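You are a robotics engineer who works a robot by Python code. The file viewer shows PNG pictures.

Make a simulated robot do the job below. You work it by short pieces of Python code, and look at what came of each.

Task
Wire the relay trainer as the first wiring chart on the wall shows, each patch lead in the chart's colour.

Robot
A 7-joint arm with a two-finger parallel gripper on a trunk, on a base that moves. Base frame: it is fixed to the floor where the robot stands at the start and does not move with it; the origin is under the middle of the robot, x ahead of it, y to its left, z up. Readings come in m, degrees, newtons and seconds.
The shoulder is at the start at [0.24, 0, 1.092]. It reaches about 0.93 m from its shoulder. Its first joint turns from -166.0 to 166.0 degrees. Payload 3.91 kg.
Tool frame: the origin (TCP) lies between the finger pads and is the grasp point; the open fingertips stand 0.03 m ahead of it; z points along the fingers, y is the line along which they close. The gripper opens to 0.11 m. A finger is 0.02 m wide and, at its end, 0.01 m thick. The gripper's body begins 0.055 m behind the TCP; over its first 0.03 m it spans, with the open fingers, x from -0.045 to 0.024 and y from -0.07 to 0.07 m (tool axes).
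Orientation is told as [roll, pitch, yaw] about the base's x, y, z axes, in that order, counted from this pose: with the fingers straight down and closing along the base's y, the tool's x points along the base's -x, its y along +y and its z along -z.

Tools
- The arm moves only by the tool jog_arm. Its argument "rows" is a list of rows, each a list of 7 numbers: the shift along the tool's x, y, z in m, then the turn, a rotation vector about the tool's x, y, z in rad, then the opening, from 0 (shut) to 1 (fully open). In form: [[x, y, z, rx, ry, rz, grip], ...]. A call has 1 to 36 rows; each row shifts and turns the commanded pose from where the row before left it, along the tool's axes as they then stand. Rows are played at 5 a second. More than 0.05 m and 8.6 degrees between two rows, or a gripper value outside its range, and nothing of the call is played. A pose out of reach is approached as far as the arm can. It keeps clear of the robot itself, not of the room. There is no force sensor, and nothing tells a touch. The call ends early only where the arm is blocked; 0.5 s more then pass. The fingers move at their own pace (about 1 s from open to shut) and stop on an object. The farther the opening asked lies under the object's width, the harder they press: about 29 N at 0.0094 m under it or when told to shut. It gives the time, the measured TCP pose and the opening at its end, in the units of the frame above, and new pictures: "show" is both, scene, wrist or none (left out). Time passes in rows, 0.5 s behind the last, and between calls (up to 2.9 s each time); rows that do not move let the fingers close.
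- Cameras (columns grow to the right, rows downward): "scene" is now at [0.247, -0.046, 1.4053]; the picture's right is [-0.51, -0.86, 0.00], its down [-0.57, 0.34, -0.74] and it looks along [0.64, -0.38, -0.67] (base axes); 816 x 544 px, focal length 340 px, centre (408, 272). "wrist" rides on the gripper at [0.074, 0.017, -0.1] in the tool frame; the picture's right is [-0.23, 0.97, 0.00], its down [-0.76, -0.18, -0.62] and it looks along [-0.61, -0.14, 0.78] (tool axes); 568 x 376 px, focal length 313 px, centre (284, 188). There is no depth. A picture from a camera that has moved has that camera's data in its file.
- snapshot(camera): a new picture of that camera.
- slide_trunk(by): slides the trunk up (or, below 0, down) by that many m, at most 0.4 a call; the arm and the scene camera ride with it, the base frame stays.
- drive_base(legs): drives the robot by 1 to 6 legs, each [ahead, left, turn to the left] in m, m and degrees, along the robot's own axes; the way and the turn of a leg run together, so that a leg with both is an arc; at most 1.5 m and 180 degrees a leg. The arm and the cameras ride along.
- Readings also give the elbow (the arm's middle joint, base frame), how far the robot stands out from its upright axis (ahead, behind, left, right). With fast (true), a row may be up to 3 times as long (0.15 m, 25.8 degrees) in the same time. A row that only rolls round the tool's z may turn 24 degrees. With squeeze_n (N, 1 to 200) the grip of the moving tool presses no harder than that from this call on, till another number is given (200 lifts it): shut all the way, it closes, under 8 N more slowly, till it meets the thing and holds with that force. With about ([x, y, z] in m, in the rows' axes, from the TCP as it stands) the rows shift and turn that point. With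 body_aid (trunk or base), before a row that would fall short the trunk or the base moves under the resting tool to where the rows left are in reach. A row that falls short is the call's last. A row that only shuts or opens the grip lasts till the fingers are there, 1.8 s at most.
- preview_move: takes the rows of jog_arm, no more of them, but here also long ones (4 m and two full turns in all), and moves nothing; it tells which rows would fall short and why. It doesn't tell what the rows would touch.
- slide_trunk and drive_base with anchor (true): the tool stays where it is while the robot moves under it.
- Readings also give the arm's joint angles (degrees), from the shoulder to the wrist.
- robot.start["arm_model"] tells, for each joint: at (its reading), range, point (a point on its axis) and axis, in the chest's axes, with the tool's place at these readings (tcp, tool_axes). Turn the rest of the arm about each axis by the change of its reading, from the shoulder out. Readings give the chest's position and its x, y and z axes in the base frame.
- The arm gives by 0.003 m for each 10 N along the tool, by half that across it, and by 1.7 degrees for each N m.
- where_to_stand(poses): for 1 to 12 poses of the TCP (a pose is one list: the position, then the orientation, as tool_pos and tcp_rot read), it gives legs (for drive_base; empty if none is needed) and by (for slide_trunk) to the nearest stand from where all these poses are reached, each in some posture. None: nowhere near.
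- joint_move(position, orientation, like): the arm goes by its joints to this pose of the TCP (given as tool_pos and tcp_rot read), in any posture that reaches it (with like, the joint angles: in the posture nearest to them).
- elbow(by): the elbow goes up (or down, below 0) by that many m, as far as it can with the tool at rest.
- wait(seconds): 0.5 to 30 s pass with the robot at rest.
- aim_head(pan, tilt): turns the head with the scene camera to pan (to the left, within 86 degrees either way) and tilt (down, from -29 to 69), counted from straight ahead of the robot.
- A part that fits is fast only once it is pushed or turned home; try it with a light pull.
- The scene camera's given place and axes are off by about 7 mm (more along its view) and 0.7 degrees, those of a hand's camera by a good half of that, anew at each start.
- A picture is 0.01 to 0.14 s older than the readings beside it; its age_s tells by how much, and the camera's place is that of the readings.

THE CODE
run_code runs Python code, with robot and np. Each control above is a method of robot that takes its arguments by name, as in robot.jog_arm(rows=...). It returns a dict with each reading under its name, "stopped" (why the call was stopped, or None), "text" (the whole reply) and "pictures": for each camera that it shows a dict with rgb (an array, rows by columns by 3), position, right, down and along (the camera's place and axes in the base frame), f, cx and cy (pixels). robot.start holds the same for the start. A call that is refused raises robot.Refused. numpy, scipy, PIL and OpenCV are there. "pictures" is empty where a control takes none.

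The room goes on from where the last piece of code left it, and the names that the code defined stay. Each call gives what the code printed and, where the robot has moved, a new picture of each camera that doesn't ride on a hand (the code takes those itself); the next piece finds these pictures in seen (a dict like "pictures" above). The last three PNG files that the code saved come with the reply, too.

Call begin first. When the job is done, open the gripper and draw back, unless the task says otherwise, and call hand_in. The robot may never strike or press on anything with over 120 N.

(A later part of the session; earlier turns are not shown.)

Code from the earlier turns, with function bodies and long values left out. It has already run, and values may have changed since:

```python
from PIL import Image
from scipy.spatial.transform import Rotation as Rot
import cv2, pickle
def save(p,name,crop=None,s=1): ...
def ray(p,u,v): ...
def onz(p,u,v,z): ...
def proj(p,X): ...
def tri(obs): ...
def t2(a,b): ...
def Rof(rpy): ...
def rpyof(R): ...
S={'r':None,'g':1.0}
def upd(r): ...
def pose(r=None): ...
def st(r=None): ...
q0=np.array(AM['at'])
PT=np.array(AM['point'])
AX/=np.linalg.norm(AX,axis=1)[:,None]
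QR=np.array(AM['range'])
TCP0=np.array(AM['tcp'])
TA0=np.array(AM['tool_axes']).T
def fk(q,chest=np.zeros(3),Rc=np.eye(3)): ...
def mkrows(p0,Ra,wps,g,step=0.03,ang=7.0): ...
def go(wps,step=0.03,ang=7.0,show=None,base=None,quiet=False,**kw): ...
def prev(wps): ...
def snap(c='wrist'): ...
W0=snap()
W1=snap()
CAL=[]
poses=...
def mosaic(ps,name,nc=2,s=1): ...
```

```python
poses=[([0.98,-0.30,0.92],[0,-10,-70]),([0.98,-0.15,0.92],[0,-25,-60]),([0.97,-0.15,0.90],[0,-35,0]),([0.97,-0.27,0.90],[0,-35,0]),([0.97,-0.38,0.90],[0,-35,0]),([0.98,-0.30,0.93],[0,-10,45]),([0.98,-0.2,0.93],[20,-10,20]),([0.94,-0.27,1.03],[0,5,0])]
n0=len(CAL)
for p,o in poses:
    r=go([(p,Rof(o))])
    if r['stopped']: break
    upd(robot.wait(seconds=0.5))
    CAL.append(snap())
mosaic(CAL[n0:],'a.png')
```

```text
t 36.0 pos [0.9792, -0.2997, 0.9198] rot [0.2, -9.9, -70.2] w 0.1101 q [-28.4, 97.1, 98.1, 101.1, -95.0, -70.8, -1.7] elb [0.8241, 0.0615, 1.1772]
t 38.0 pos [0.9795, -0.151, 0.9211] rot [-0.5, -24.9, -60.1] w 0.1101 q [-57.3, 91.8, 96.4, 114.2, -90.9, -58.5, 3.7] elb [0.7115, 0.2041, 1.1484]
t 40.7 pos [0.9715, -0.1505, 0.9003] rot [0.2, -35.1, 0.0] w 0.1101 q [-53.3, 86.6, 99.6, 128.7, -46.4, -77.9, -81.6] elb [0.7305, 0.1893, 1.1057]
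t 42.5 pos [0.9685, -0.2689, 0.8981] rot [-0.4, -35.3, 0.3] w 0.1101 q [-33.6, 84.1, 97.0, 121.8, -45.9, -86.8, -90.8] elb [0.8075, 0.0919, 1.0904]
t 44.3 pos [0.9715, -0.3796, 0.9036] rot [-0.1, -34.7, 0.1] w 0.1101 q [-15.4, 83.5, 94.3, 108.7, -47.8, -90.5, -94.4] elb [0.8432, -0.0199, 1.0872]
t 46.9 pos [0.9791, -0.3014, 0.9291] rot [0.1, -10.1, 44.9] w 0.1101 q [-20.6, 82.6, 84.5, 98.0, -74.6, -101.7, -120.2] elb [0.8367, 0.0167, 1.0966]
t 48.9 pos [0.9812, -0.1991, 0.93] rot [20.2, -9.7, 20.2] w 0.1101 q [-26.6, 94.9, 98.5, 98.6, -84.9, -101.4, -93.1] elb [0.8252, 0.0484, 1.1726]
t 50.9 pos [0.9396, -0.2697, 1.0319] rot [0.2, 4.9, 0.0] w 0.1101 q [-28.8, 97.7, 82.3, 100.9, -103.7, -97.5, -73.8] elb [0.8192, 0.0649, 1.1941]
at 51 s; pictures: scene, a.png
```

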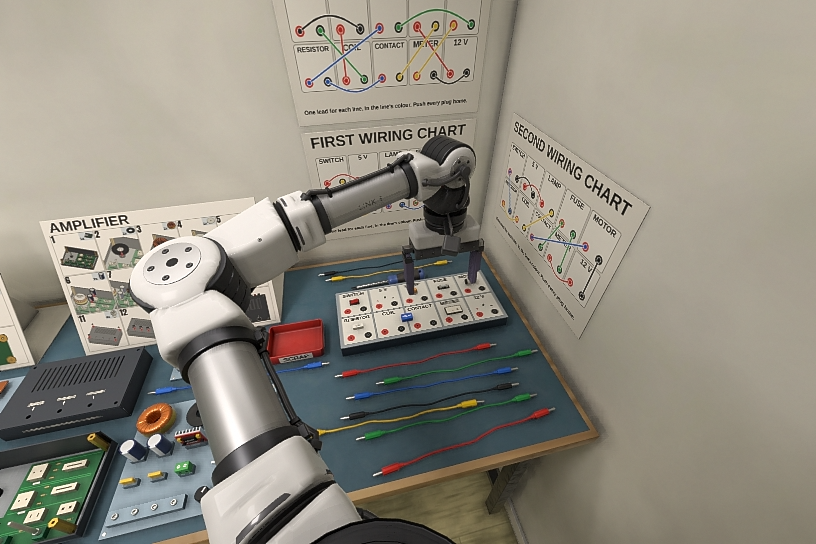

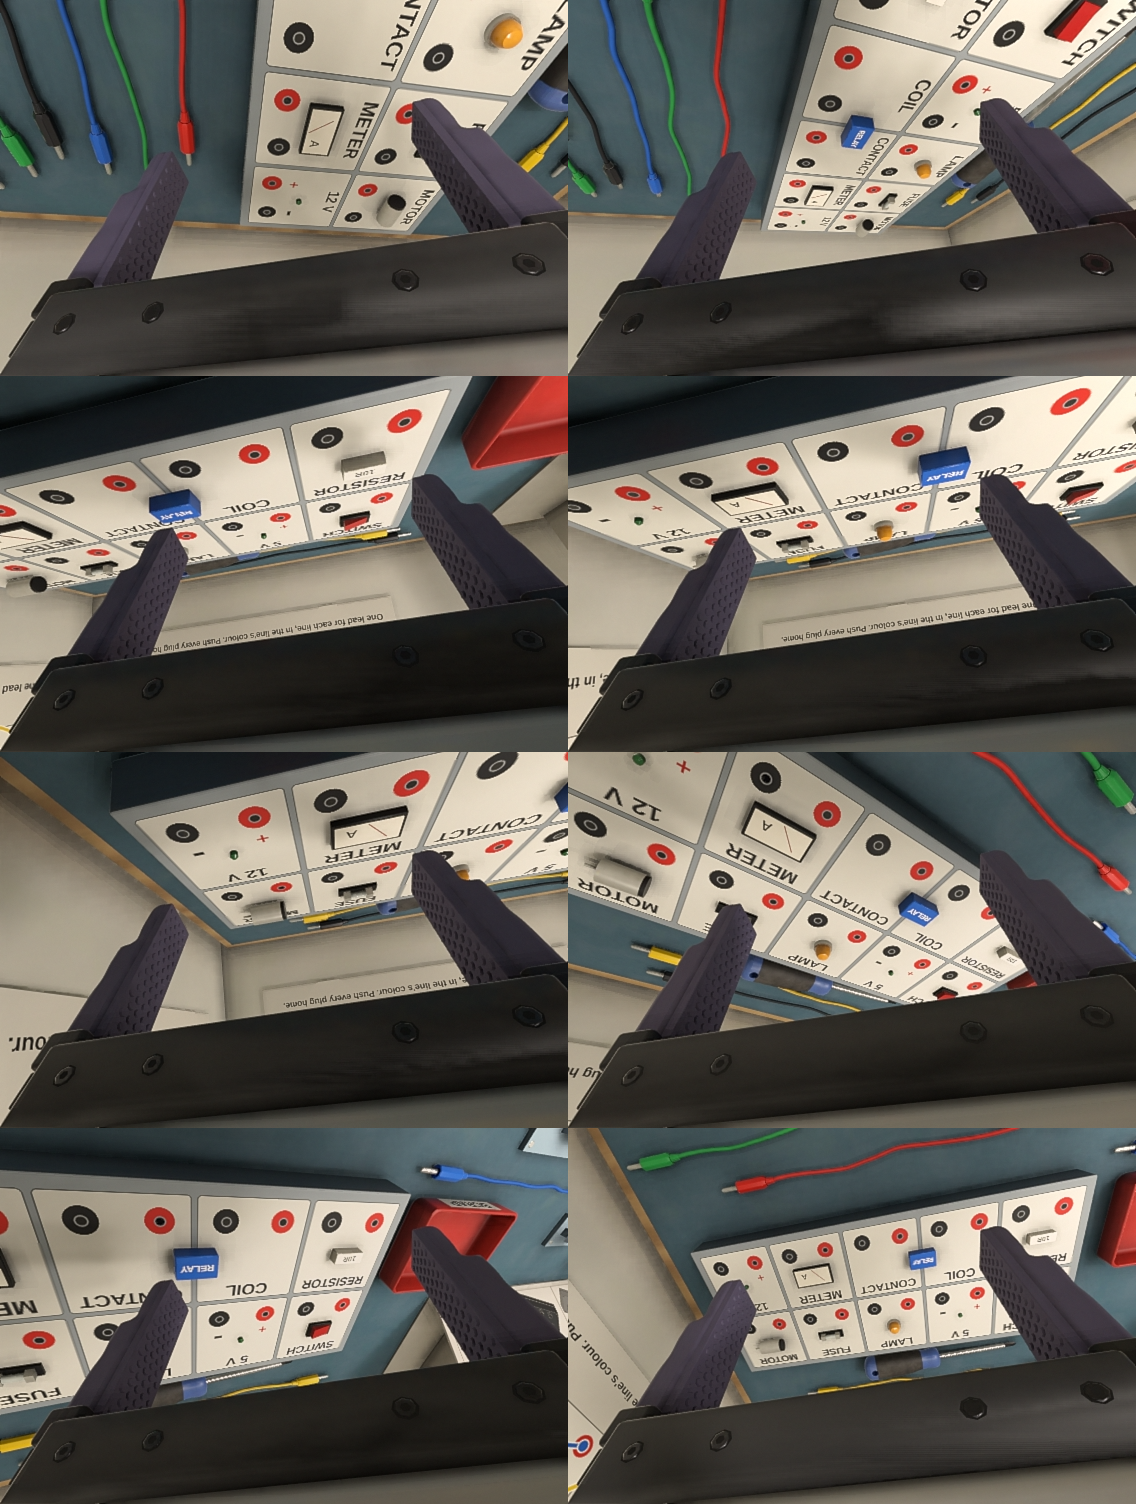

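```python
from scipy.optimize import least_squares
from scipy import ndimage as ndi
ZP=0.835
pix={'F9':(176,134),'F8':(244,120),'F7':(312,104),'F6':(384,88),'F5':(457,71),'F4':(533,54),'F3':(609,36),'F2':(689,18),'B9':(266,241),'B8':(323,229),'B7':(381,217),'B6':(440,205),'B5':(501,194),'B4':(563,181),'B3':(626,168),'B2':(692,155),'B1':(758,142),'B0':(827,128)}
SK={k:onz(W0,u/2,v/2,ZP) for k,(u,v) in pix.items()}
SK['F1']=2*SK['F2']-SK['F3'];SK['F0']=2*SK['F1']-SK['F2']
for k in sorted(SK):print(k,SK[k])
def ortho(p,c,z,half=0.015,res=0.00025,hy=None):
    hy=hy or half
    xs=np.arange(half,-half-1e-9,-res);ys=np.arange(hy,-hy-1e-9,-res)
    X=np.stack(np.broadcast_arrays(c[0]+xs[:,None],c[1]+ys[None,:],z),-1)
    uv=proj(p,X).astype(np.float32)
    bad=((X-p['position'])@p['along'])<0.01
    uv[bad]=-100
    return cv2.remap(p['rgb'],uv[...,0],uv[...,1],cv2.INTER_CUBIC,borderValue=(255,0,255)),X
# nominal camera in tool frame
def camR(p): return np.stack([p['right'],p['down'],p['along']],1)
for p in CAL[:6]:
    t,R=p['tool'];print(R.T@(p['position']-t),(R.T@camR(p)).ravel())
ims=[ortho(p,[1.04,-0.275],ZP,0.11,0.0006,0.22)[0] for p in (CAL[0],CAL[1],CAL[2],CAL[5],CAL[11],CAL[13])]
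mosaic(ims,'a.png')
```

```text
B0 [ 1.072  -0.0841  0.835 ]
B1 [ 1.071  -0.1227  0.835 ]
B2 [ 1.0697 -0.1606  0.835 ]
B3 [ 1.0684 -0.1994  0.835 ]
B4 [ 1.0675 -0.2373  0.835 ]
B5 [ 1.0668 -0.2756  0.835 ]
B6 [ 1.0648 -0.3137  0.835 ]
B7 [ 1.0638 -0.3518  0.835 ]
B8 [ 1.0629 -0.3901  0.835 ]
B9 [ 1.0622 -0.4288  0.835 ]
F0 [ 0.9915 -0.0817  0.835 ]
F1 [ 0.9904 -0.1201  0.835 ]
F2 [ 0.9893 -0.1585  0.835 ]
F3 [ 0.9881 -0.1969  0.835 ]
F4 [ 0.9874 -0.2346  0.835 ]
F5 [ 0.9862 -0.2732  0.835 ]
F6 [ 0.9854 -0.3116  0.835 ]
F7 [ 0.9842 -0.3503  0.835 ]
F8 [ 0.9834 -0.3881  0.835 ]
F9 [ 0.9816 -0.4262  0.835 ]
[ 0.073   0.0171 -0.1003] [-0.2255 -0.7618 -0.6073  0.9743 -0.1761 -0.1409  0.0004 -0.6234  0.7819]
[ 0.0737  0.0178 -0.0994] [-0.2271 -0.7614 -0.6073  0.9738 -0.1776 -0.1416 -0.0001 -0.6235  0.7818]
[ 0.0753  0.0172 -0.0996] [-0.2237 -0.7625 -0.607   0.9746 -0.1736 -0.1412  0.0023 -0.6232  0.7821]
[ 0.0727  0.0179 -0.1009] [-0.2274 -0.7609 -0.6077  0.9738 -0.1789 -0.1404 -0.0019 -0.6237  0.7816]
[ 0.074   0.0173 -0.1003] [-0.2295 -0.7615 -0.6062  0.9733 -0.1794 -0.1433  0.0005 -0.6229  0.7822]
[ 0.0734  0.0184 -0.1008] [-0.2273 -0.7618 -0.6067  0.9739 -0.1769 -0.1428  0.0013 -0.6233  0.782 ]
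at 51 s; pictures: a.png
```

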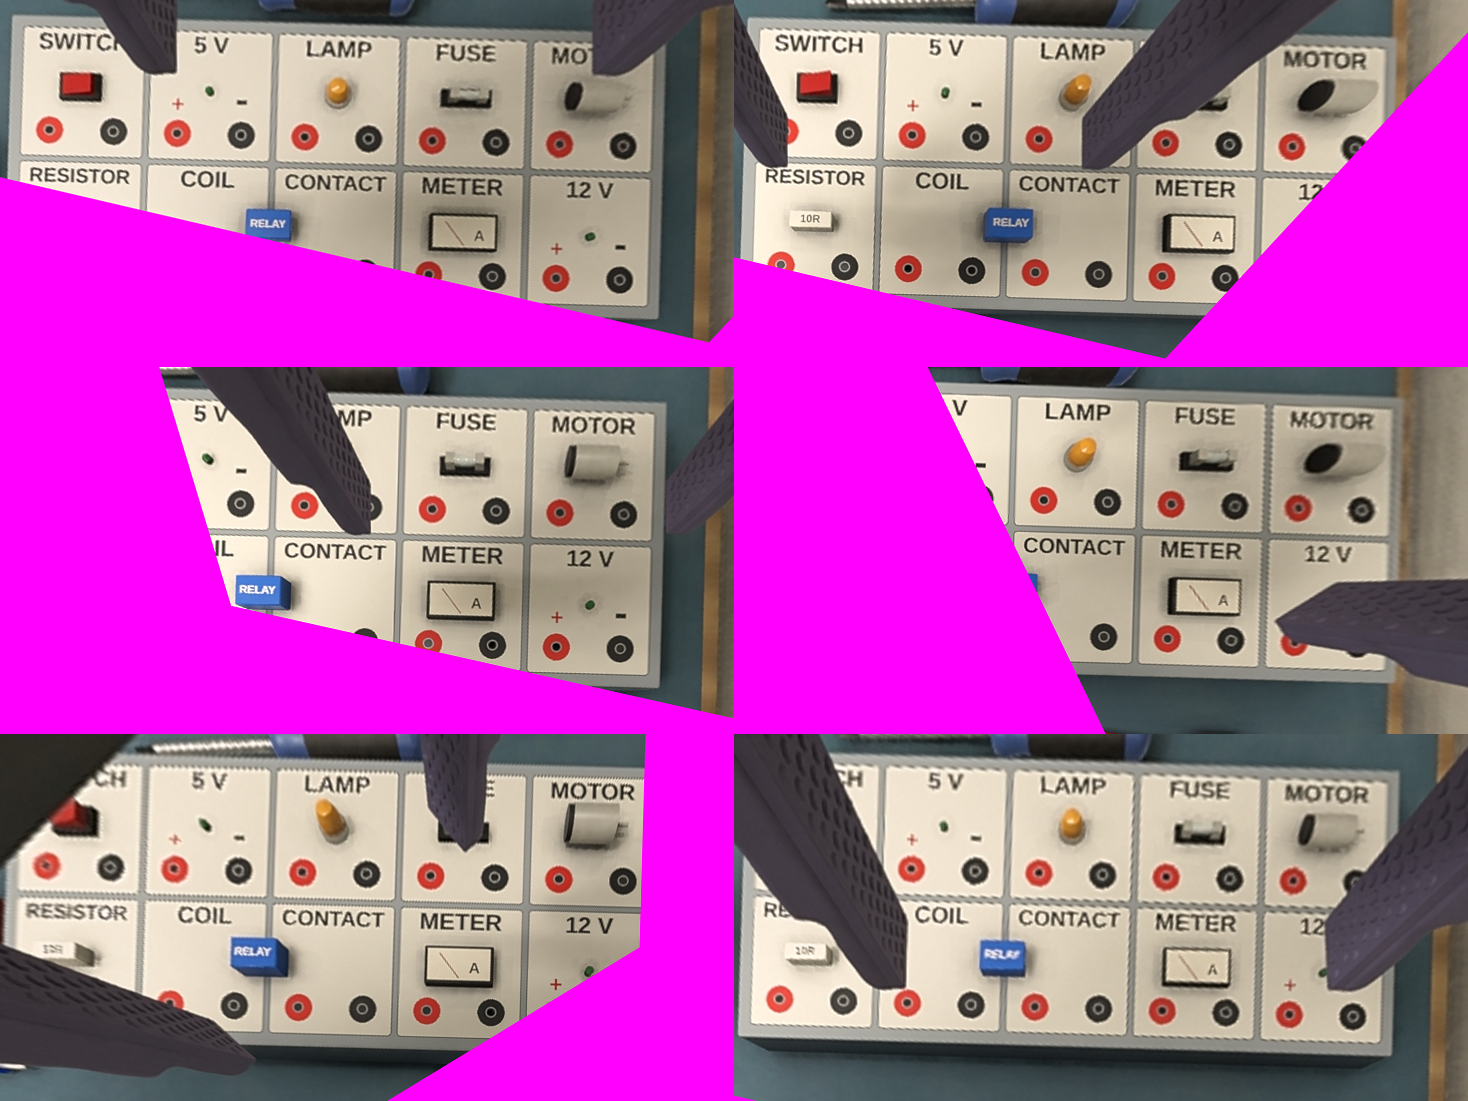

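```python
def find_ring(p,c,z,half=0.02,res=0.0002):
    if (np.array([c[0],c[1],z])-p['position'])@p['along']<0.03: return None
    im,X=ortho(p,c,z,half,res)
    inv=(im[...,0]>200)&(im[...,1]<60)&(im[...,2]>150)
    g=im[...,1].astype(float)
    if inv.mean()>0.6: return None
    hi=np.percentile(g[~inv],80);lo=np.percentile(g[~inv],4)
    if hi<90: return None
    m=(g<(hi+lo)/2)
    m=ndi.binary_fill_holes(m)
    m=ndi.binary_opening(m,iterations=5)
    lab,n=ndi.label(m);best=None
    for i in range(1,n+1):
        mm=lab==i;a=mm.sum()*res*res
        d=2*np.sqrt(a/np.pi)
        if not 0.0135<d<0.0185: continue
        if (ndi.binary_dilation(mm,iterations=3)&inv).any() or mm[0].any() or mm[-1].any() or mm[:,0].any() or mm[:,-1].any(): continue
        P=X[mm][:,:2];cc=P.mean(0);ev=np.linalg.eigvalsh(np.cov(P.T))
        if ev[1]/ev[0]>1.35: continue
        if abs(np.sqrt(ev[0]*ev[1])*4*np.pi/a-1)>0.015: continue
        e=np.linalg.norm(cc-np.array(c[:2]))
        if best is None or e<best[0]: best=(e,cc,d)
    if best is None: return None
    return proj(p,[*best[1],z]),best[1],best[2]
ALL=CAL+[W0]
OBS=[]
for i,p in enumerate(ALL):
    o={}
    for k,c in SK.items():
        f=find_ring(p,c,ZP)
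        if f is not None:o[k]=f
    OBS.append(o);print(i,len(o),np.round(np.mean([f[1]-SK[k][:2] for k,f in o.items()],0)*1000,1),np.round(np.mean([f[2] for f in o.values()])*1000,1))
def grid(g):
    x0,y0,z0,a,py,px=g
    ey=np.array([np.sin(a),-np.cos(a),0]);ex=np.array([np.cos(a),np.sin(a),0])
    return {f'{r}{j}':np.array([x0,y0,z0])+ey*py*j+ex*px*(r=='B') for r in 'FB' for j in range(10)}
def corr(p,c,d=None):
    R=camR(p);t=np.array(p['position'])
    u,s,vt=np.linalg.svd(R);R=u@vt
    t2_=t+R@c[:3];R2=R@Rot.from_rotvec(c[3:6]).as_matrix()
    if d is not None:
        t2_=t2_+d[:3];R2=Rot.from_rotvec(d[3:]).as_matrix()@R2
    q=dict(p);q.update(position=t2_,right=R2[:,0],down=R2[:,1],along=R2[:,2],f=p['f']*(1+c[6]),cx=p['cx']+c[7],cy=p['cy']+c[8]);return q
def res_(x,per,sp=0.0007,sr=0.002):
    G=grid(x[:6]);c=x[6:15];out=[]
    for i,(p,o) in enumerate(zip(ALL,OBS)):
        d=x[15+6*i:21+6*i] if per else None
        q=corr(p,c,d)
        out.append(((proj(q,np.array([G[k] for k in o]))-np.array([f[0] for f in o.values()]))/0.3).ravel())
    if per:
        D=x[15:].reshape(-1,6);out.append((D/np.array([sp]*3+[sr]*3)).ravel())
    out.append(c[6:]/[0.01,1,1])
    return np.concatenate(out)
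x0=np.r_[0.9915,-0.0817,0.835,-0.03,0.0384,0.081,np.zeros(9)]
s1=least_squares(res_,x0,args=(False,),loss='soft_l1',x_scale='jac');print(s1.x,np.std(s1.fun)*.3)
s2=least_squares(res_,np.r_[s1.x,np.zeros(6*len(ALL))],args=(True,),loss='soft_l1',x_scale='jac');print(s2.x[:15],np.std(s2.fun[:-6*len(ALL)-3])*.3)
print(s2.x[15:].reshape(-1,6)*1000)
```

```text
0 13 [ 0.5 -0.3] 16.0
1 13 [-0.6 -0.4] 15.9
2 9 [-0.4 -0.3] 16.1
3 3 [2.  0.5] 16.2
4 5 [-0.7 -1.3] 16.0
5 9 [ 2.4 -3.1] 15.9
6 9 [ 2.1 -5. ] 16.0
7 17 [ 1.  -4.1] 15.7
8 13 [ 1.8 -1.9] 16.0
9 14 [ 6. -1.] 16.3
10 9 [2.7 0. ] 16.0
11 15 [-0.6  0.8] 16.0
12 11 [-0.8 -2.1] 16.0
13 17 [-0.8 -0.2] 15.8
14 18 [-0.3 -0.2] 15.7
[ 0.9887 -0.0861  0.8357 -0.0228  0.0381  0.0803 -0.0029 -0.0023 -0.0003 -0.0001  0.0006 -0.0057 -0.0005 -0.408  -1.8227] 0.9707698561455113
[ 0.9893 -0.0862  0.836  -0.0245  0.0381  0.0802 -0.003  -0.0017 -0.0007 -0.0039  0.0011 -0.0041  0.001  -0.5242 -0.2653] 0.03860566627781454
[[-0.4078  0.047  -0.0515  0.048   0.9518 -1.0259]
 [-0.0695 -0.2346  0.99   -0.3299  0.0166  0.2212]
 [ 0.9131  0.2905 -0.084   0.4061 -0.9916 -1.0096]
 [-0.3886 -0.4452  0.0249 -0.5715  0.4085 -0.5328]
 [ 0.4605  0.458   0.5218 -0.7636 -1.0315  2.3711]
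 [-0.6339  0.2531  0.1236  0.1281  1.1239 -0.2998]
 [ 0.0197  0.1148 -0.831   0.0506  0.5132  0.2109]
 [ 0.351  -0.0958  0.0115 -0.3205 -0.2189  0.7584]
 [ 0.0104  0.0177  0.2497  0.5284  0.3384  0.3456]
 [-0.0311 -0.2663 -1.7149  0.0006  0.8802  1.2268]
 [-0.3004  0.0888  0.4399  0.1837 -0.1354  0.0754]
 [-0.1968 -0.3261 -0.7069  0.061   0.5862 -0.6565]
 [ 0.1533  1.4685  0.3487  0.8739 -0.3327 -0.3972]
 [ 0.4169 -0.3209 -0.2284 -1.1254 -0.5081  0.3895]
 [-0.0645 -0.2777 -0.035   0.2834 -0.1844 -0.8954]]
at 51 s; pictures: none, as the robot has not moved
```

```python
CC=s2.x[6:15].copy();GP=s2.x[:6].copy();SK=grid(GP);ZP=GP[2]
tt=[];RR=[]
for p in ALL+[W1]:
    t,R=p['tool'];q=corr(p,CC);tt.append(R.T@(q['position']-t));RR.append(R.T@camR(q))
TC=np.mean(tt,0);RC=Rot.from_matrix(RR).mean().as_matrix();print(TC,np.std(tt,0));print(RC)
def wsnap():
    p=corr(snap('wrist'),CC)
    R=camR(p)@RC.T;p['toolc']=(p['position']-R@TC,R)
    return p
def orient(zdir,xhint):
    z=np.array(zdir,float);z/=np.linalg.norm(z);x=np.array(xhint,float);x-=z*(x@z);x/=np.linalg.norm(x)
    return np.stack([x,np.cross(z,x),z],1)
L=[]
for p,o in [([0.84,-0.14,0.90],[0,0,0]),([0.76,-0.14,0.87],[0,0,0]),([0.76,-0.14,0.87],[0,0,-70]),([0.80,-0.36,0.90],[0,0,-70]),([0.84,-0.38,0.90],[0,0,0]),([0.78,-0.25,1.02],[0,0,0])]:
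    r=go([(p,Rof(o))])
    if r['stopped']: break
    L.append(wsnap())
mosaic(L,'a.png',s=1.3)
```

```text
[ 0.0758  0.0152 -0.1   ] [0.0012 0.0007 0.001 ]
[[-0.2227 -0.7601 -0.6104]
 [ 0.9749 -0.1726 -0.1408]
 [ 0.0016 -0.6264  0.7795]]
t 53.3 pos [0.8378, -0.1411, 0.8987] rot [-0.3, 0.1, 0.0] w 0.1101 q [-56.2, 87.8, 95.3, 132.3, -85.0, -87.3, -76.4] elb [0.7201, 0.1993, 1.123]
t 54.4 pos [0.7603, -0.1414, 0.8686] rot [-0.3, 0.0, 0.1] w 0.1101 q [-60.2, 87.4, 100.8, 145.2, -79.6, -85.7, -85.8] elb [0.6994, 0.2135, 1.1023]
t 57.1 pos [0.7598, -0.1386, 0.8713] rot [0.0, 0.0, -70.1] w 0.1101 q [-59.2, 92.0, 103.4, 145.1, -80.0, -80.8, -16.2] elb [0.701, 0.2109, 1.1381]
t 59.2 pos [0.8034, -0.3607, 0.8962] rot [0.0, 0.2, -70.0] w 0.1101 q [-17.8, 89.9, 94.0, 119.6, -88.0, -86.8, -32.0] elb [0.8422, -0.0036, 1.125]
t 61.8 pos [0.8386, -0.3788, 0.9017] rot [0.2, 0.0, -0.1] w 0.1101 q [-15.3, 90.2, 92.4, 112.0, -89.4, -88.0, -96.8] elb [0.8461, -0.0216, 1.1238]
t 63.6 pos [0.7798, -0.2499, 1.0175] rot [-0.2, -0.4, 0.3] w 0.1101 q [-37.0, 96.5, 75.4, 133.5, -104.6, -96.0, -98.5] elb [0.7939, 0.1073, 1.1736]
at 64 s; pictures: scene, a.png
```

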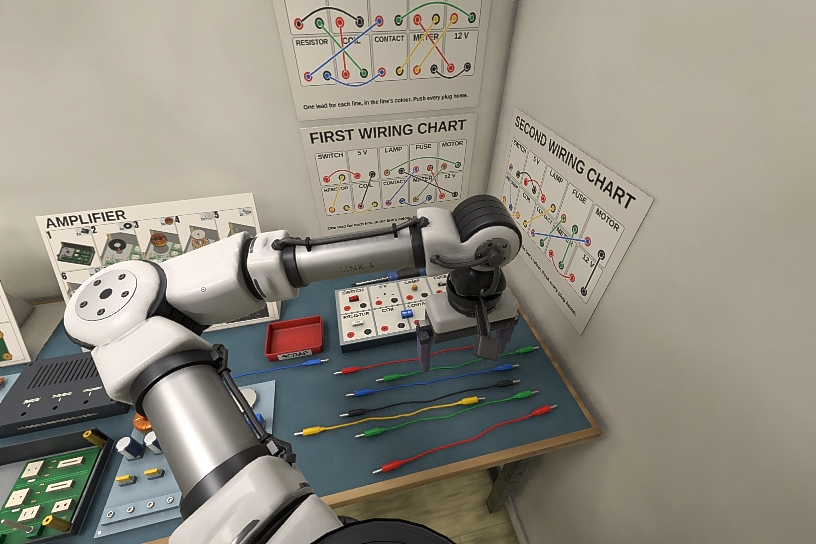

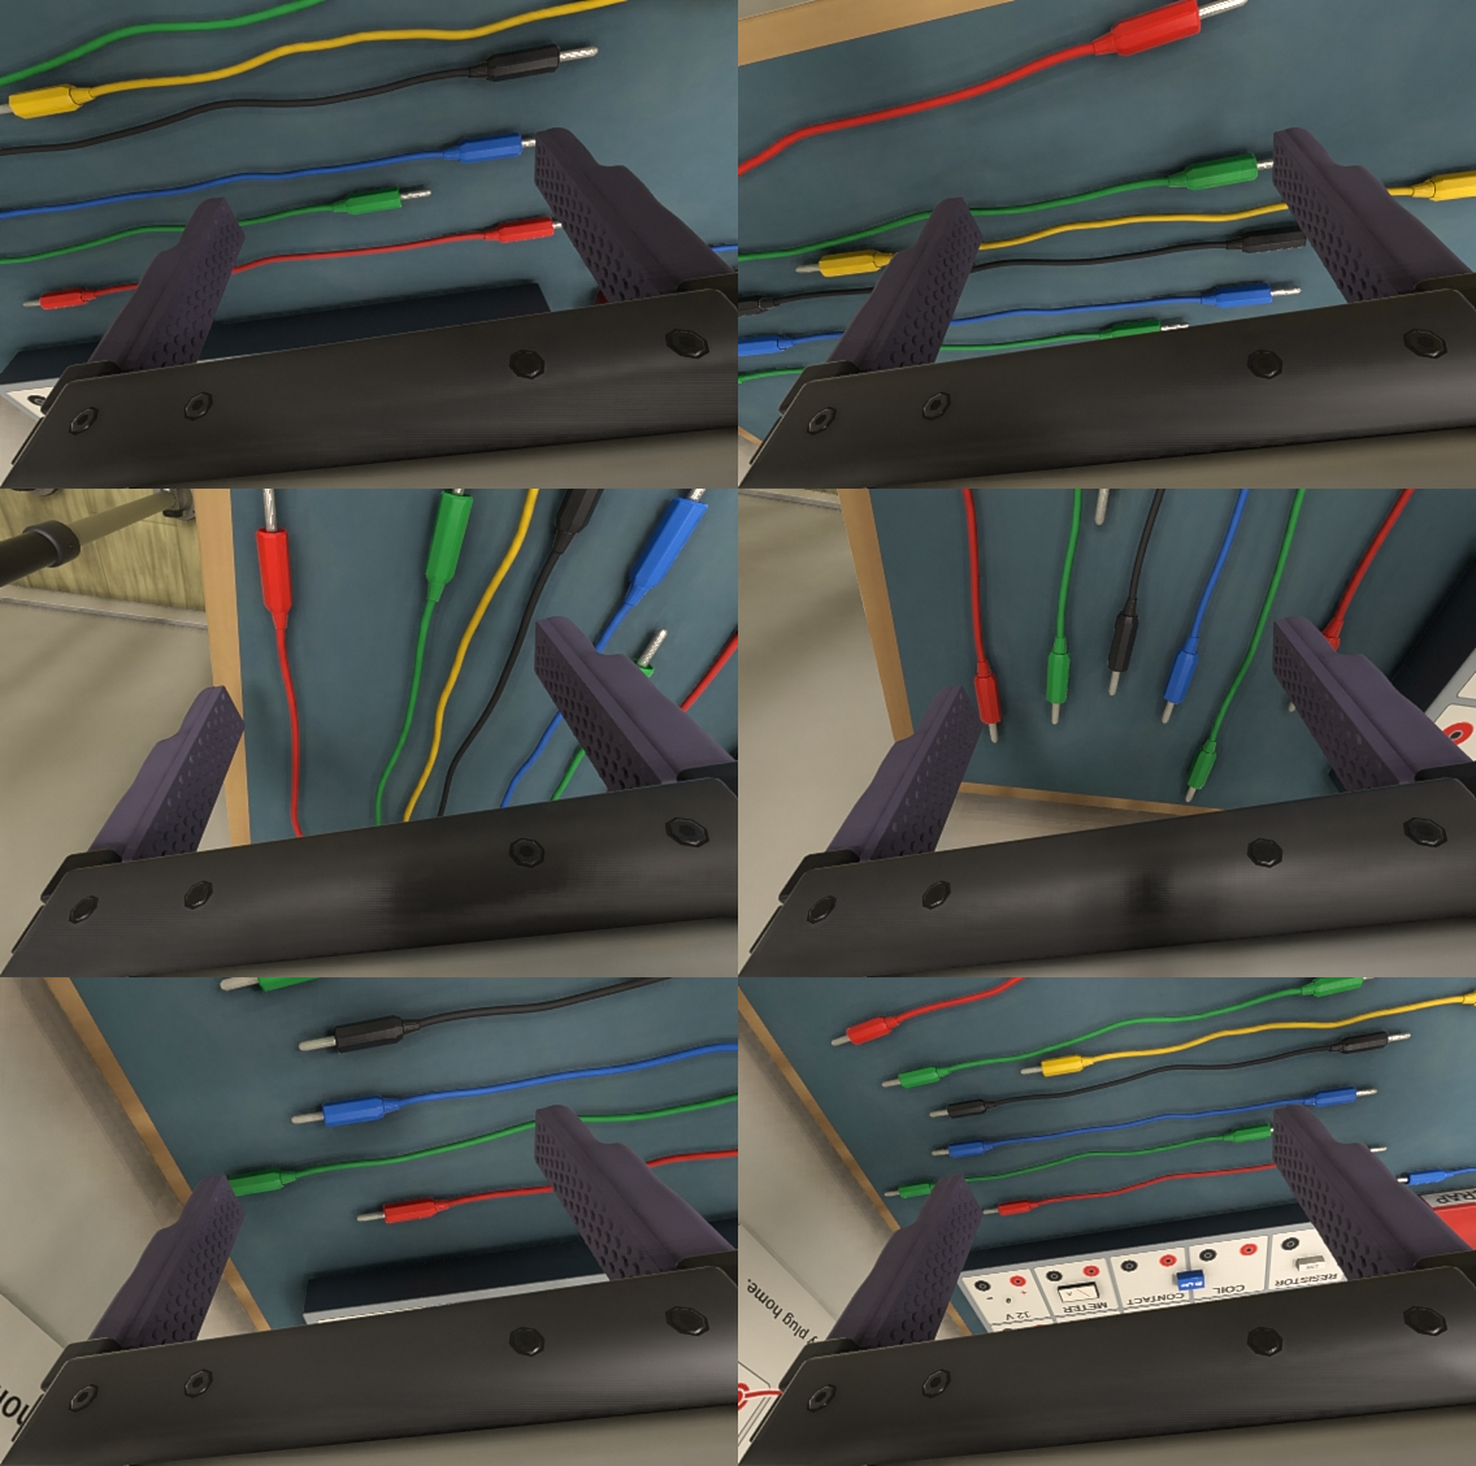

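```python
from PIL import ImageDraw
def ogrid(p,c,z,hx,hy,res,tick=0.01,lab=0.02):
    im,X=ortho(p,c,z,hx,res,hy);im=im.copy();im[(im[...,0]>250)&(im[...,1]<5)&(im[...,2]>250)]=60
    I=Image.fromarray(im);d=ImageDraw.Draw(I,'RGBA')
    for x in np.arange(np.ceil((c[0]-hx)/tick),np.floor((c[0]+hx)/tick)+1)*tick:
        v=(c[0]+hx-x)/res;big=abs(x/lab-round(x/lab))<1e-6
        d.line([(0,v),(I.width,v)],fill=(255,255,255,70 if big else 30))
        if big:d.text((2,v),f'{x:.2f}',fill=(255,255,0,255))
    for y in np.arange(np.ceil((c[1]-hy)/tick),np.floor((c[1]+hy)/tick)+1)*tick:
        u=(c[1]+hy-y)/res;big=abs(y/lab-round(y/lab))<1e-6
        d.line([(u,0),(u,I.height)],fill=(255,255,255,70 if big else 30))
        if big:d.text((u+1,2),f'{y:.2f}',fill=(255,255,0,255))
    return np.array(I)
mosaic([ogrid(p,[0.80,-0.12],0.806,0.1,0.06,0.00025) for p in L[:3]],'a.png',nc=3)
mosaic([ogrid(p,[0.83,-0.43],0.806,0.1,0.06,0.00025) for p in L[3:6]],'b.png',nc=3)
```

```text
at 64 s; pictures: a.png, b.png
```

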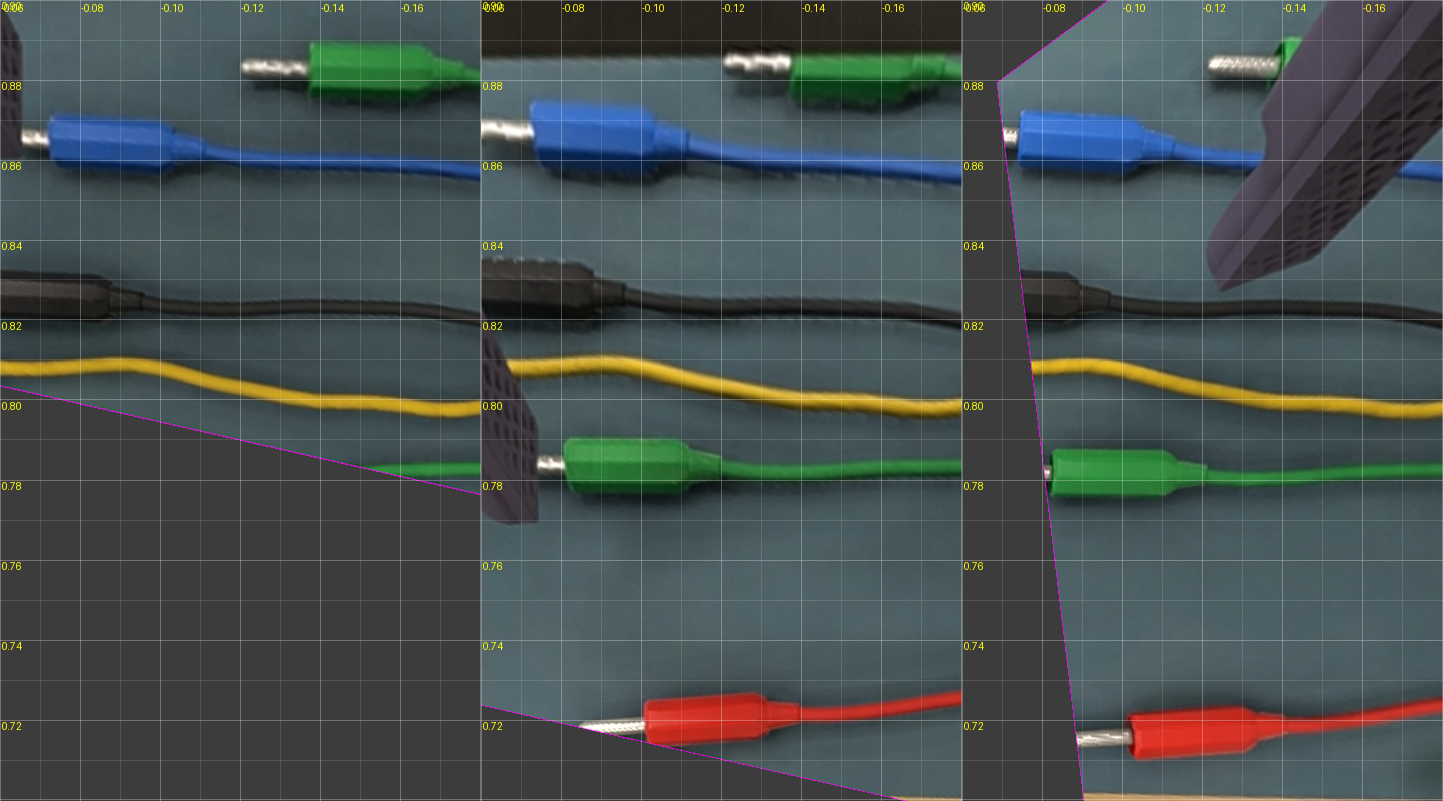

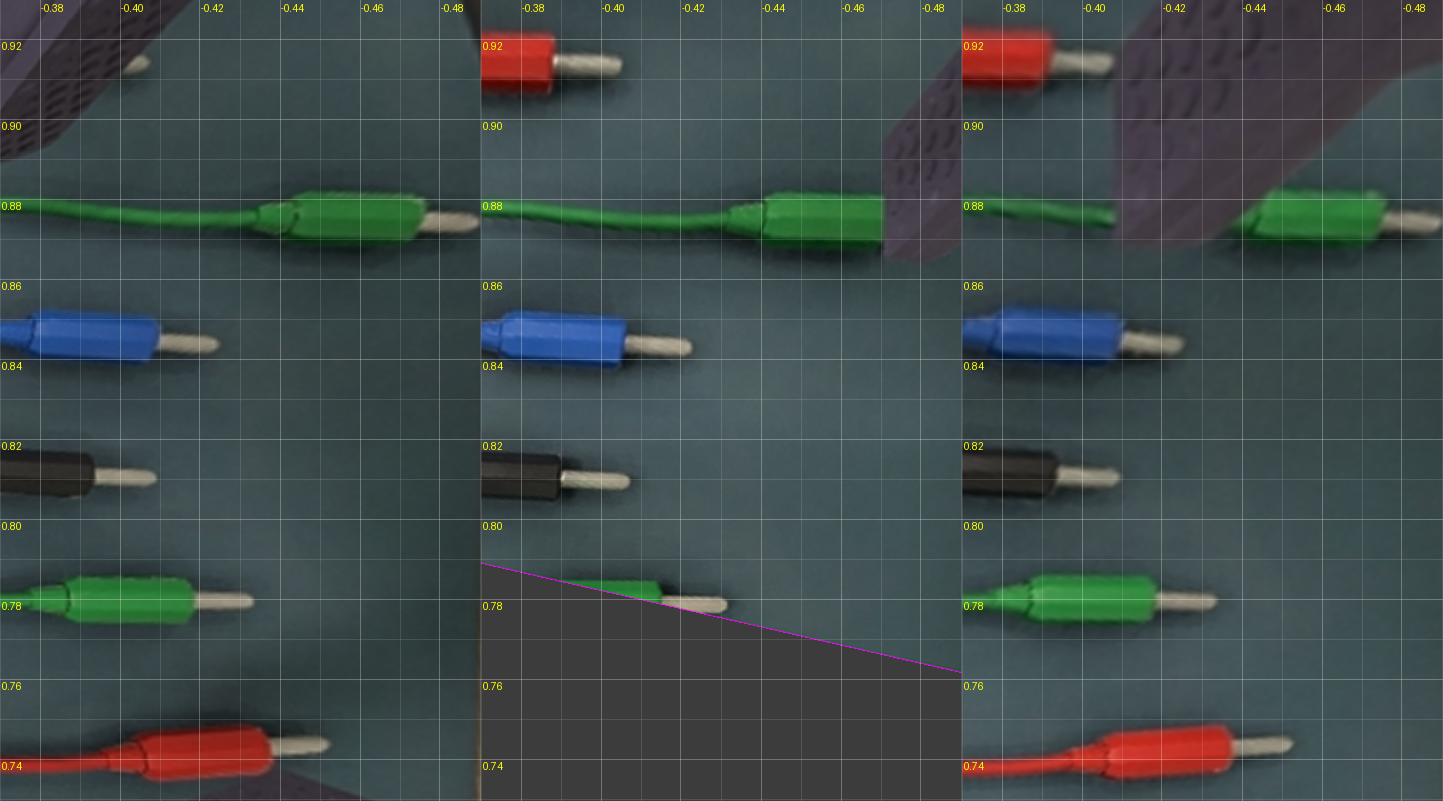

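```python
def rotm(a,t):
    K=np.array([[0,-a[2],a[1]],[a[2],0,-a[0]],[-a[1],a[0],0]]);return np.eye(3)+np.sin(t)*K+(1-np.cos(t))*K@K
def fk(q,chest=np.zeros(3),Rc=np.eye(3)):
    R=np.eye(3);t=np.zeros(3);pts=[];axs=[]
    for i in range(7):
        pts.append(R@PT[i]+t);axs.append(R@AX[i])
        Ri=rotm(AX[i],np.radians(q[i]-q0[i]))
        t=t+R@(PT[i]-Ri@PT[i]);R=R@Ri
    return Rc@(R@TCP0+t)+chest,Rc@R@TA0,np.array(pts)@Rc.T+chest,np.array(axs)@Rc.T
def ik(p,R,q,chest,Rc=np.eye(3),j3=None,it=60,lim=True):
    q=np.array(q,float)
    if j3 is not None:q[2]=j3
    for _ in range(it):
        t,Rt,pts,ax=fk(q,chest,Rc)
        e=np.r_[p-t,0.3*Rot.from_matrix(R@Rt.T).as_rotvec()]
        if np.linalg.norm(e)<2e-4:break
        J=np.vstack([np.cross(ax,t-pts).T,0.3*ax.T])
        if j3 is not None:J[:,2]=0
        dq=np.degrees(J.T@np.linalg.solve(J@J.T+1e-4*np.eye(6),e))
        m=np.abs(dq).max()
        if m>20:dq*=20/m
        q=q+dq
        if lim:q=np.clip(q,QR[:,0],QR[:,1])
    return q,np.linalg.norm(e)
def chest(): r=S['r'];return np.array(r['chest position']),np.array(r['chest axes']).T
C1=np.array([-0.01,0,0.03])
def pick_pose(face,az,th,ca=-0.019,h=0.0):
    # face: centre of the plug's front face (xy), az: pin direction in degrees
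    a=np.array([np.cos(np.radians(az)),np.sin(np.radians(az)),0])
    R=Rof([0,90-th,az+180]);c=np.array([face[0],face[1],ZT+h])+a*ca
    return c-R@C1,R
ZT=0.801
qc=np.array(S['r']['joint angles']);ch,Rc=chest();print(ch)
for name,(p,R) in {'R red b':pick_pose([0.914,-0.388],-90,45),'R red a':pick_pose([0.743,-0.437],-90,38),'L red b':pick_pose([0.93,-0.07],90,45),'L red a':pick_pose([0.72,-0.10],90,38),'toward':pick_pose([0.84,-0.25],180,45),'t-135':pick_pose([0.86,-0.35],-135,45),'t135':pick_pose([0.86,-0.1],135,45),'insB0':(SK['B0']+[-0.02,0,0.035],Rof([0,-38,0])),'insB9':(SK['B9']+[-0.02,0,0.035],Rof([0,-38,0])),'insF0':(SK['F0']+[-0.02,0,0.035],Rof([0,-38,0])),'insF9':(SK['F9']+[-0.02,0,0.035],Rof([0,-38,0]))}.items():
    print(name,p)
    for j3 in (80,100,120,140):
        q,e=ik(p,R,[-30,95,j3,100,-80,-70,-90],ch,Rc,j3,lim=False)
        print('   ',np.round((q+180)%360-180),round(e,4),fk(q,ch,Rc)[2][3])
```

```text
[ 0.3901 -0.0799  1.1274]
R red b [ 0.914  -0.3549  0.8293]
    [ -42.   42.   80.  110.  -70.  -74. -146.] 0.0 [0.6973 0.0584 0.8651]
    [ -42.   70.  100.  110.  -87.  -46. -153.] 0.0 [0.7646 0.1185 1.0003]
    [ -32.   98.  120.  110. -119.  -17. -140.] 0.0 [0.8115 0.0829 1.1602]
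    [-17. 115. 140. 110. 134. -13. -47.] 0.0 [ 0.8195 -0.0037  1.256 ]
R red a [ 0.743  -0.4005  0.8273]
    [ -63.  -32.   80.  133.  -25. -118. -115.] 0.05 [ 0.4355 -0.2603  0.8186]
    [ -59.   18.  100.  133.  -51.  -82. -153.] 0.0358 [ 0.5756 -0.005   0.784 ]
    [-35.  83. 120. 134. -36. -26. 146.] 0.0 [0.7983 0.0998 1.0676]
    [ -11.  112.  140.  134. -143.   26. -130.] 0.0001 [ 0.8312 -0.0364  1.2399]
L red b [ 0.93   -0.1031  0.8293]
    [ -34.   48.   80.  105.  -14. -143.   51.] 0.0 [0.7331 0.0433 0.8895]
    [ -34.   73.  100.  105.  -56. -128.   22.] 0.0001 [0.793  0.084  1.0168]
    [ -25.   98.  120.  105.  -81. -103.   11.] 0.0 [0.8279 0.0457 1.159 ]
    [-11. 114. 140. 105. -97. -83.  11.] 0.0 [ 0.8282 -0.0345  1.2479]
L red a [ 0.72   -0.1365  0.8273]
    [ -41.   -9.   80.  131.   83. -135.  110.] 0.0173 [ 0.473  -0.1412  0.7713]
    [ -47.   20.  100.  130.   45. -162.   82.] 0.013 [ 0.5973 -0.0162  0.7878]
    [ -21.   86.  120.  131.  -89. -118.  -28.] 0.0002 [0.8361 0.0175 1.0869]
    [   2.  113.  140.  131. -104.  -84.  -23.] 0.0 [ 0.8313 -0.1121  1.2432]
toward [ 0.8731 -0.25    0.8293]
    [ -26.   60.   80.   86. -100. -119.  -68.] 0.0 [0.7874 0.0277 0.9517]
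    [ -26.   78.  100.   86. -118. -101.  -62.] 0.0 [0.8204 0.044  1.0475]
    [ -20.   96.  120.   86. -138.  -87.  -51.] 0.0 [0.8391 0.0136 1.1455]
    [  -9.  108.  140.   86. -157.  -78.  -37.] 0.0 [ 0.8397 -0.0466  1.2144]
t-135 [ 0.8834 -0.3266  0.8293]
    [ -33.   55.   80.   95.  -99.  -91. -105.] 0.0 [0.7589 0.0532 0.9252]
    [ -33.   76.  100.   95. -120.  -70.  -98.] 0.0 [0.8011 0.0807 1.0362]
    [ -26.   97.  120.   95. -149.  -55.  -80.] 0.0 [0.8277 0.0475 1.1533]
    [ -13.  111.  140.   95. -180.  -50.  -58.] 0.0001 [ 0.8316 -0.0218  1.2315]
t135 [ 0.8834 -0.1234  0.8293]
    [ -33.   55.   80.   95.  -68. -145.  -18.] 0.0 [0.7597 0.0521 0.9256]
    [ -33.   76.  100.   95.  -92. -124.  -23.] 0.0 [0.8019 0.0793 1.0364]
    [ -25.   97.  120.   95. -110. -102.  -19.] 0.0002 [0.8282 0.046  1.1533]
    [ -13.  111.  140.   95. -127.  -86.  -10.] 0.0002 [ 0.832  -0.0232  1.2313]
insB0 [ 1.0495 -0.0881  0.871 ]
    [-57.  52.  80. 116. -30. -86. -43.] 0.0001 [0.6737 0.1432 0.9097]
    [-57.  83. 100. 116. -44. -67. -68.] 0.0 [0.7111 0.2017 1.0751]
    [-48. 110. 120. 116. -49. -45. -92.] 0.0001 [0.7451 0.1533 1.2345]
    [ -33.  126.  140.  116.  -44.  -31. -115.] 0.0 [0.7613 0.0676 1.316 ]
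insB9 [ 1.0411 -0.4306  0.871 ]
    [ -5.  66.  80.  90. -29. -91. -77.] 0.0001 [ 0.8244 -0.083   0.9893]
    [ -5.  86. 100.  90. -47. -79. -92.] 0.0 [ 0.8506 -0.0805  1.0972]
    [   1.  104.  120.   90.  -63.  -63. -104.] 0.0 [ 0.8428 -0.1173  1.1984]
    [  12.  116.  140.   90.  -75.  -48. -111.] 0.0001 [ 0.8123 -0.1719  1.2637]
insF0 [ 0.9693 -0.0862  0.871 ]
    [-67.  34.  80. 130. -20. -97. -32.] 0.0001 [0.6031 0.0956 0.832 ]
    [-67.  75. 100. 130. -37. -77. -68.] 0.0 [0.6584 0.2249 1.0292]
    [ -54.  112.  120.  130.  -41.  -51. -102.] 0.0 [0.7165 0.1749 1.2485]
    [ -36.  130.  140.  130.  -32.  -37. -129.] 0.0001 [0.7392 0.0742 1.3396]
insF9 [ 0.9609 -0.4286  0.871 ]
    [  -7.   60.   80.  104.  -23. -102.  -81.] 0.0 [ 0.8068 -0.0769  0.9525]
    [  -7.   85.  100.  104.  -45.  -88. -102.] 0.0 [ 0.8498 -0.0718  1.0898]
    [   1.  107.  120.  104.  -61.  -69. -116.] 0.0 [ 0.838  -0.1186  1.2189]
    [  14.  122.  140.  104.  -72.  -52. -124.] 0.0 [ 0.7952 -0.1811  1.2933]
at 64 s; pictures: none, as the robot has not moved
```

```python
r=upd(robot.slide_trunk(by=0.03))
p,R=pick_pose([0.914,-0.388],-92,48,h=0.06)
wps=[([0.88,-0.30,0.98],Rof([0,10,45]),0.25),(p,R,0.25)]
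prev(wps)
go(wps[:1])
print(S['r']['text'])
```

```text
every row is in reach
t 66.5 pos [0.8797, -0.3019, 0.9807] rot [-0.5, 10.1, 44.6] w 0.0274 q [-30.8, 90.5, 86.9, 112.3, -99.4, -86.3, -126.2] elb [0.8166, 0.0745, 1.1617]
t: 66.5
tool_pos: [0.8797, -0.3019, 0.9807]
tcp_rot: [-0.5, 10.1, 44.6]
grip_width: 0.0274
joint angles: [-30.8, 90.5, 86.9, 112.3, -99.4, -86.3, -126.2]
elbow: [0.8166, 0.0745, 1.1617]
joints allow a turn about the tool's z of: [300.0, -60.0]
trunk travel left (down, up): [-0.675, 0.008]
robot x, y, heading: [0.2504, -0.079, 0.3]
stands out: [0.701, 0.34, 0.34, 0.34]
chest position: [0.3901, -0.0792, 1.1591]
chest axes: [[1.0, -0.0001, 0.0002], [0.0001, 1.0, 0.0], [-0.0002, 0.0, 1.0]]
head pan, tilt: [-15.0, 41.9]
at 67 s; pictures: scene
```

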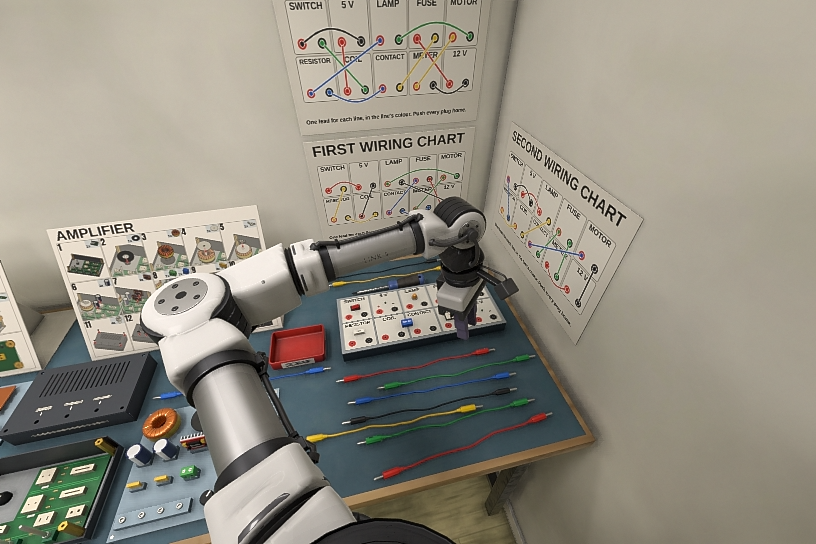

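```python
go(wps[1:])
A=wsnap();save(A,'a.png',s=2)
save(ogrid(A,[0.914,-0.37],0.8065,0.04,0.06,0.0001),'b.png')
```

```text
t 68.6 pos [0.9146, -0.3546, 0.8914] rot [0.2, 41.8, 88.4] w 0.0274 q [-40.0, 68.6, 92.8, 110.9, -86.0, -56.5, -154.3] elb [0.769, 0.1118, 1.0251]
at 69 s; pictures: scene, a.png, b.png
```

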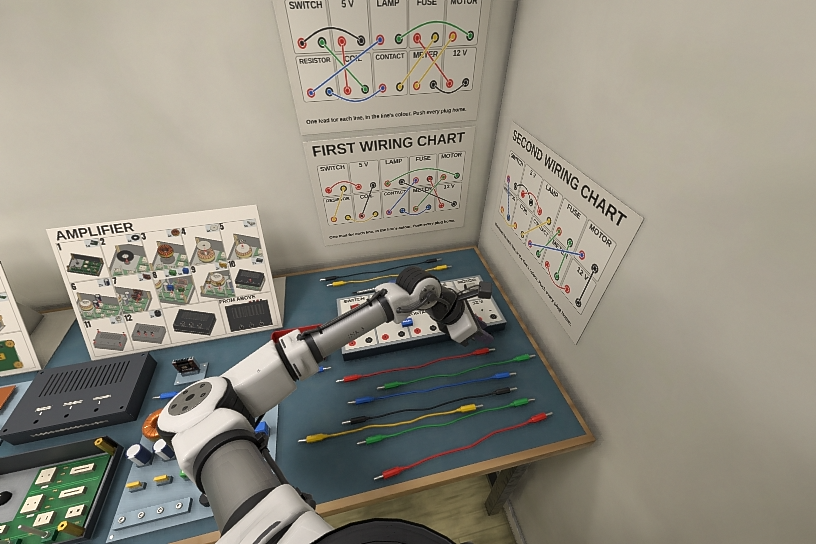

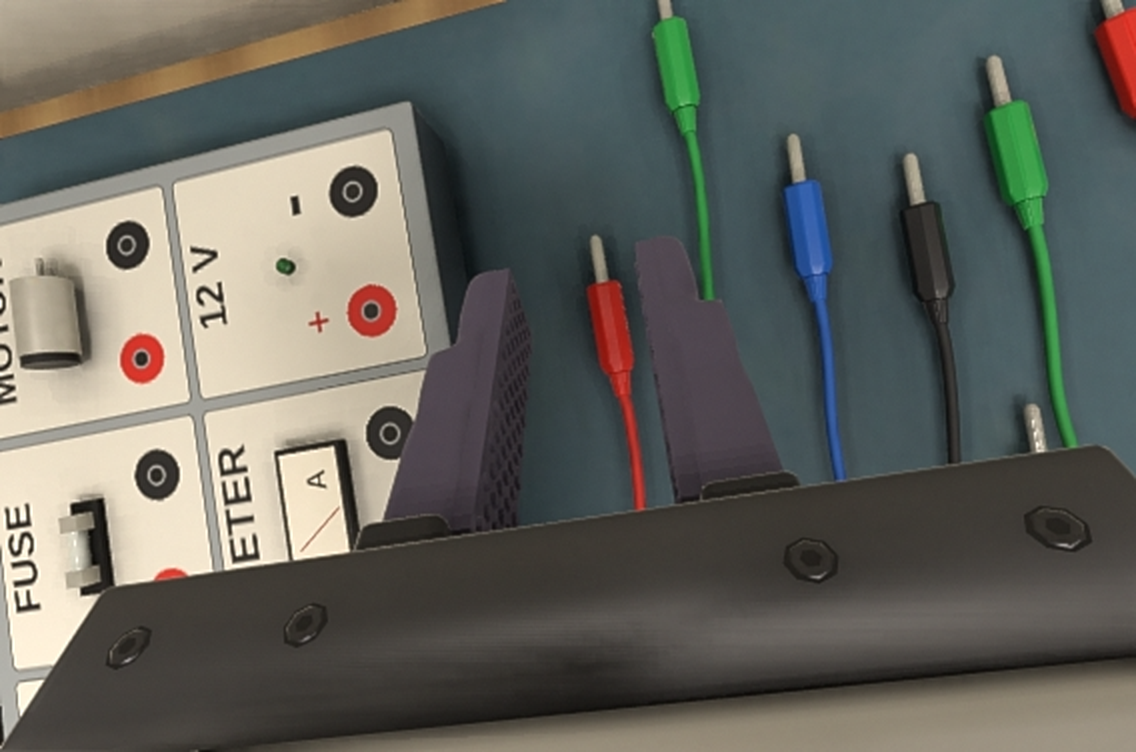

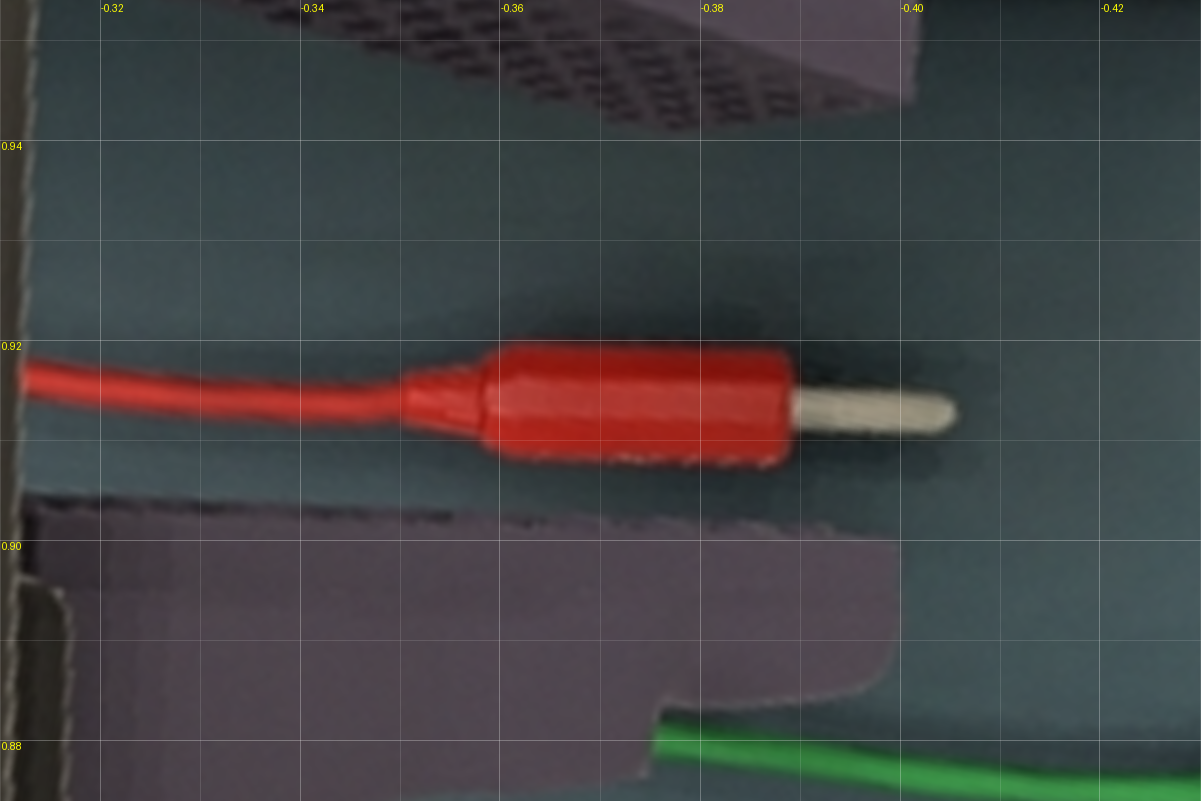

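```python
r=upd(robot.elbow(by=0.09));st()
TCAM=dict(position=TC,right=RC[:,0],down=RC[:,1],along=RC[:,2],f=A['f'],cx=A['cx'],cy=A['cy'])
def zoom(p,crop,s,pts=None):
    I=Image.fromarray(p['rgb']).crop(crop).resize(((crop[2]-crop[0])*s,(crop[3]-crop[1])*s),Image.BICUBIC);d=ImageDraw.Draw(I)
    if pts is not None:
        for u,v in np.reshape(pts,(-1,2)):
            x=(u+.5-crop[0])*s;y=(v+.5-crop[1])*s;d.line([(x-4,y),(x+4,y)],fill=(0,255,255));d.line([(x,y-4),(x,y+4)],fill=(0,255,255))
    return np.array(I)
def fc(w): return proj(TCAM,np.array([[x,s*w/2,0.03] for x in(.01,-.01) for s in(-1,1)]))
a=zoom(A,(220,100,360,200),8,fc(0.0274))
b=np.hstack([zoom(CAL[4],(140,130,210,230),8,fc(0.1101)),zoom(CAL[4],(390,80,460,180),8,fc(0.1101))])
save(np.vstack([a,b]),'a.png')
print(fc(0.0274),fc(0.1101))
```

```text
t 69.8 pos [0.9149, -0.3573, 0.8903] rot [0.2, 41.7, 88.4] w 0.0274 q [-37.9, 82.8, 103.1, 110.7, -96.0, -41.4, -153.7] elb [0.7906, 0.1133, 1.1098]
[[254.9219 130.8805]
 [313.1375 118.8881]
 [265.967  165.4364]
 [319.8426 155.2608]] [[172.6825 147.8217]
 [407.2475  99.5015]
 [189.4708 179.8843]
 [406.4596 138.9013]]
at 70 s; pictures: scene, a.png
```

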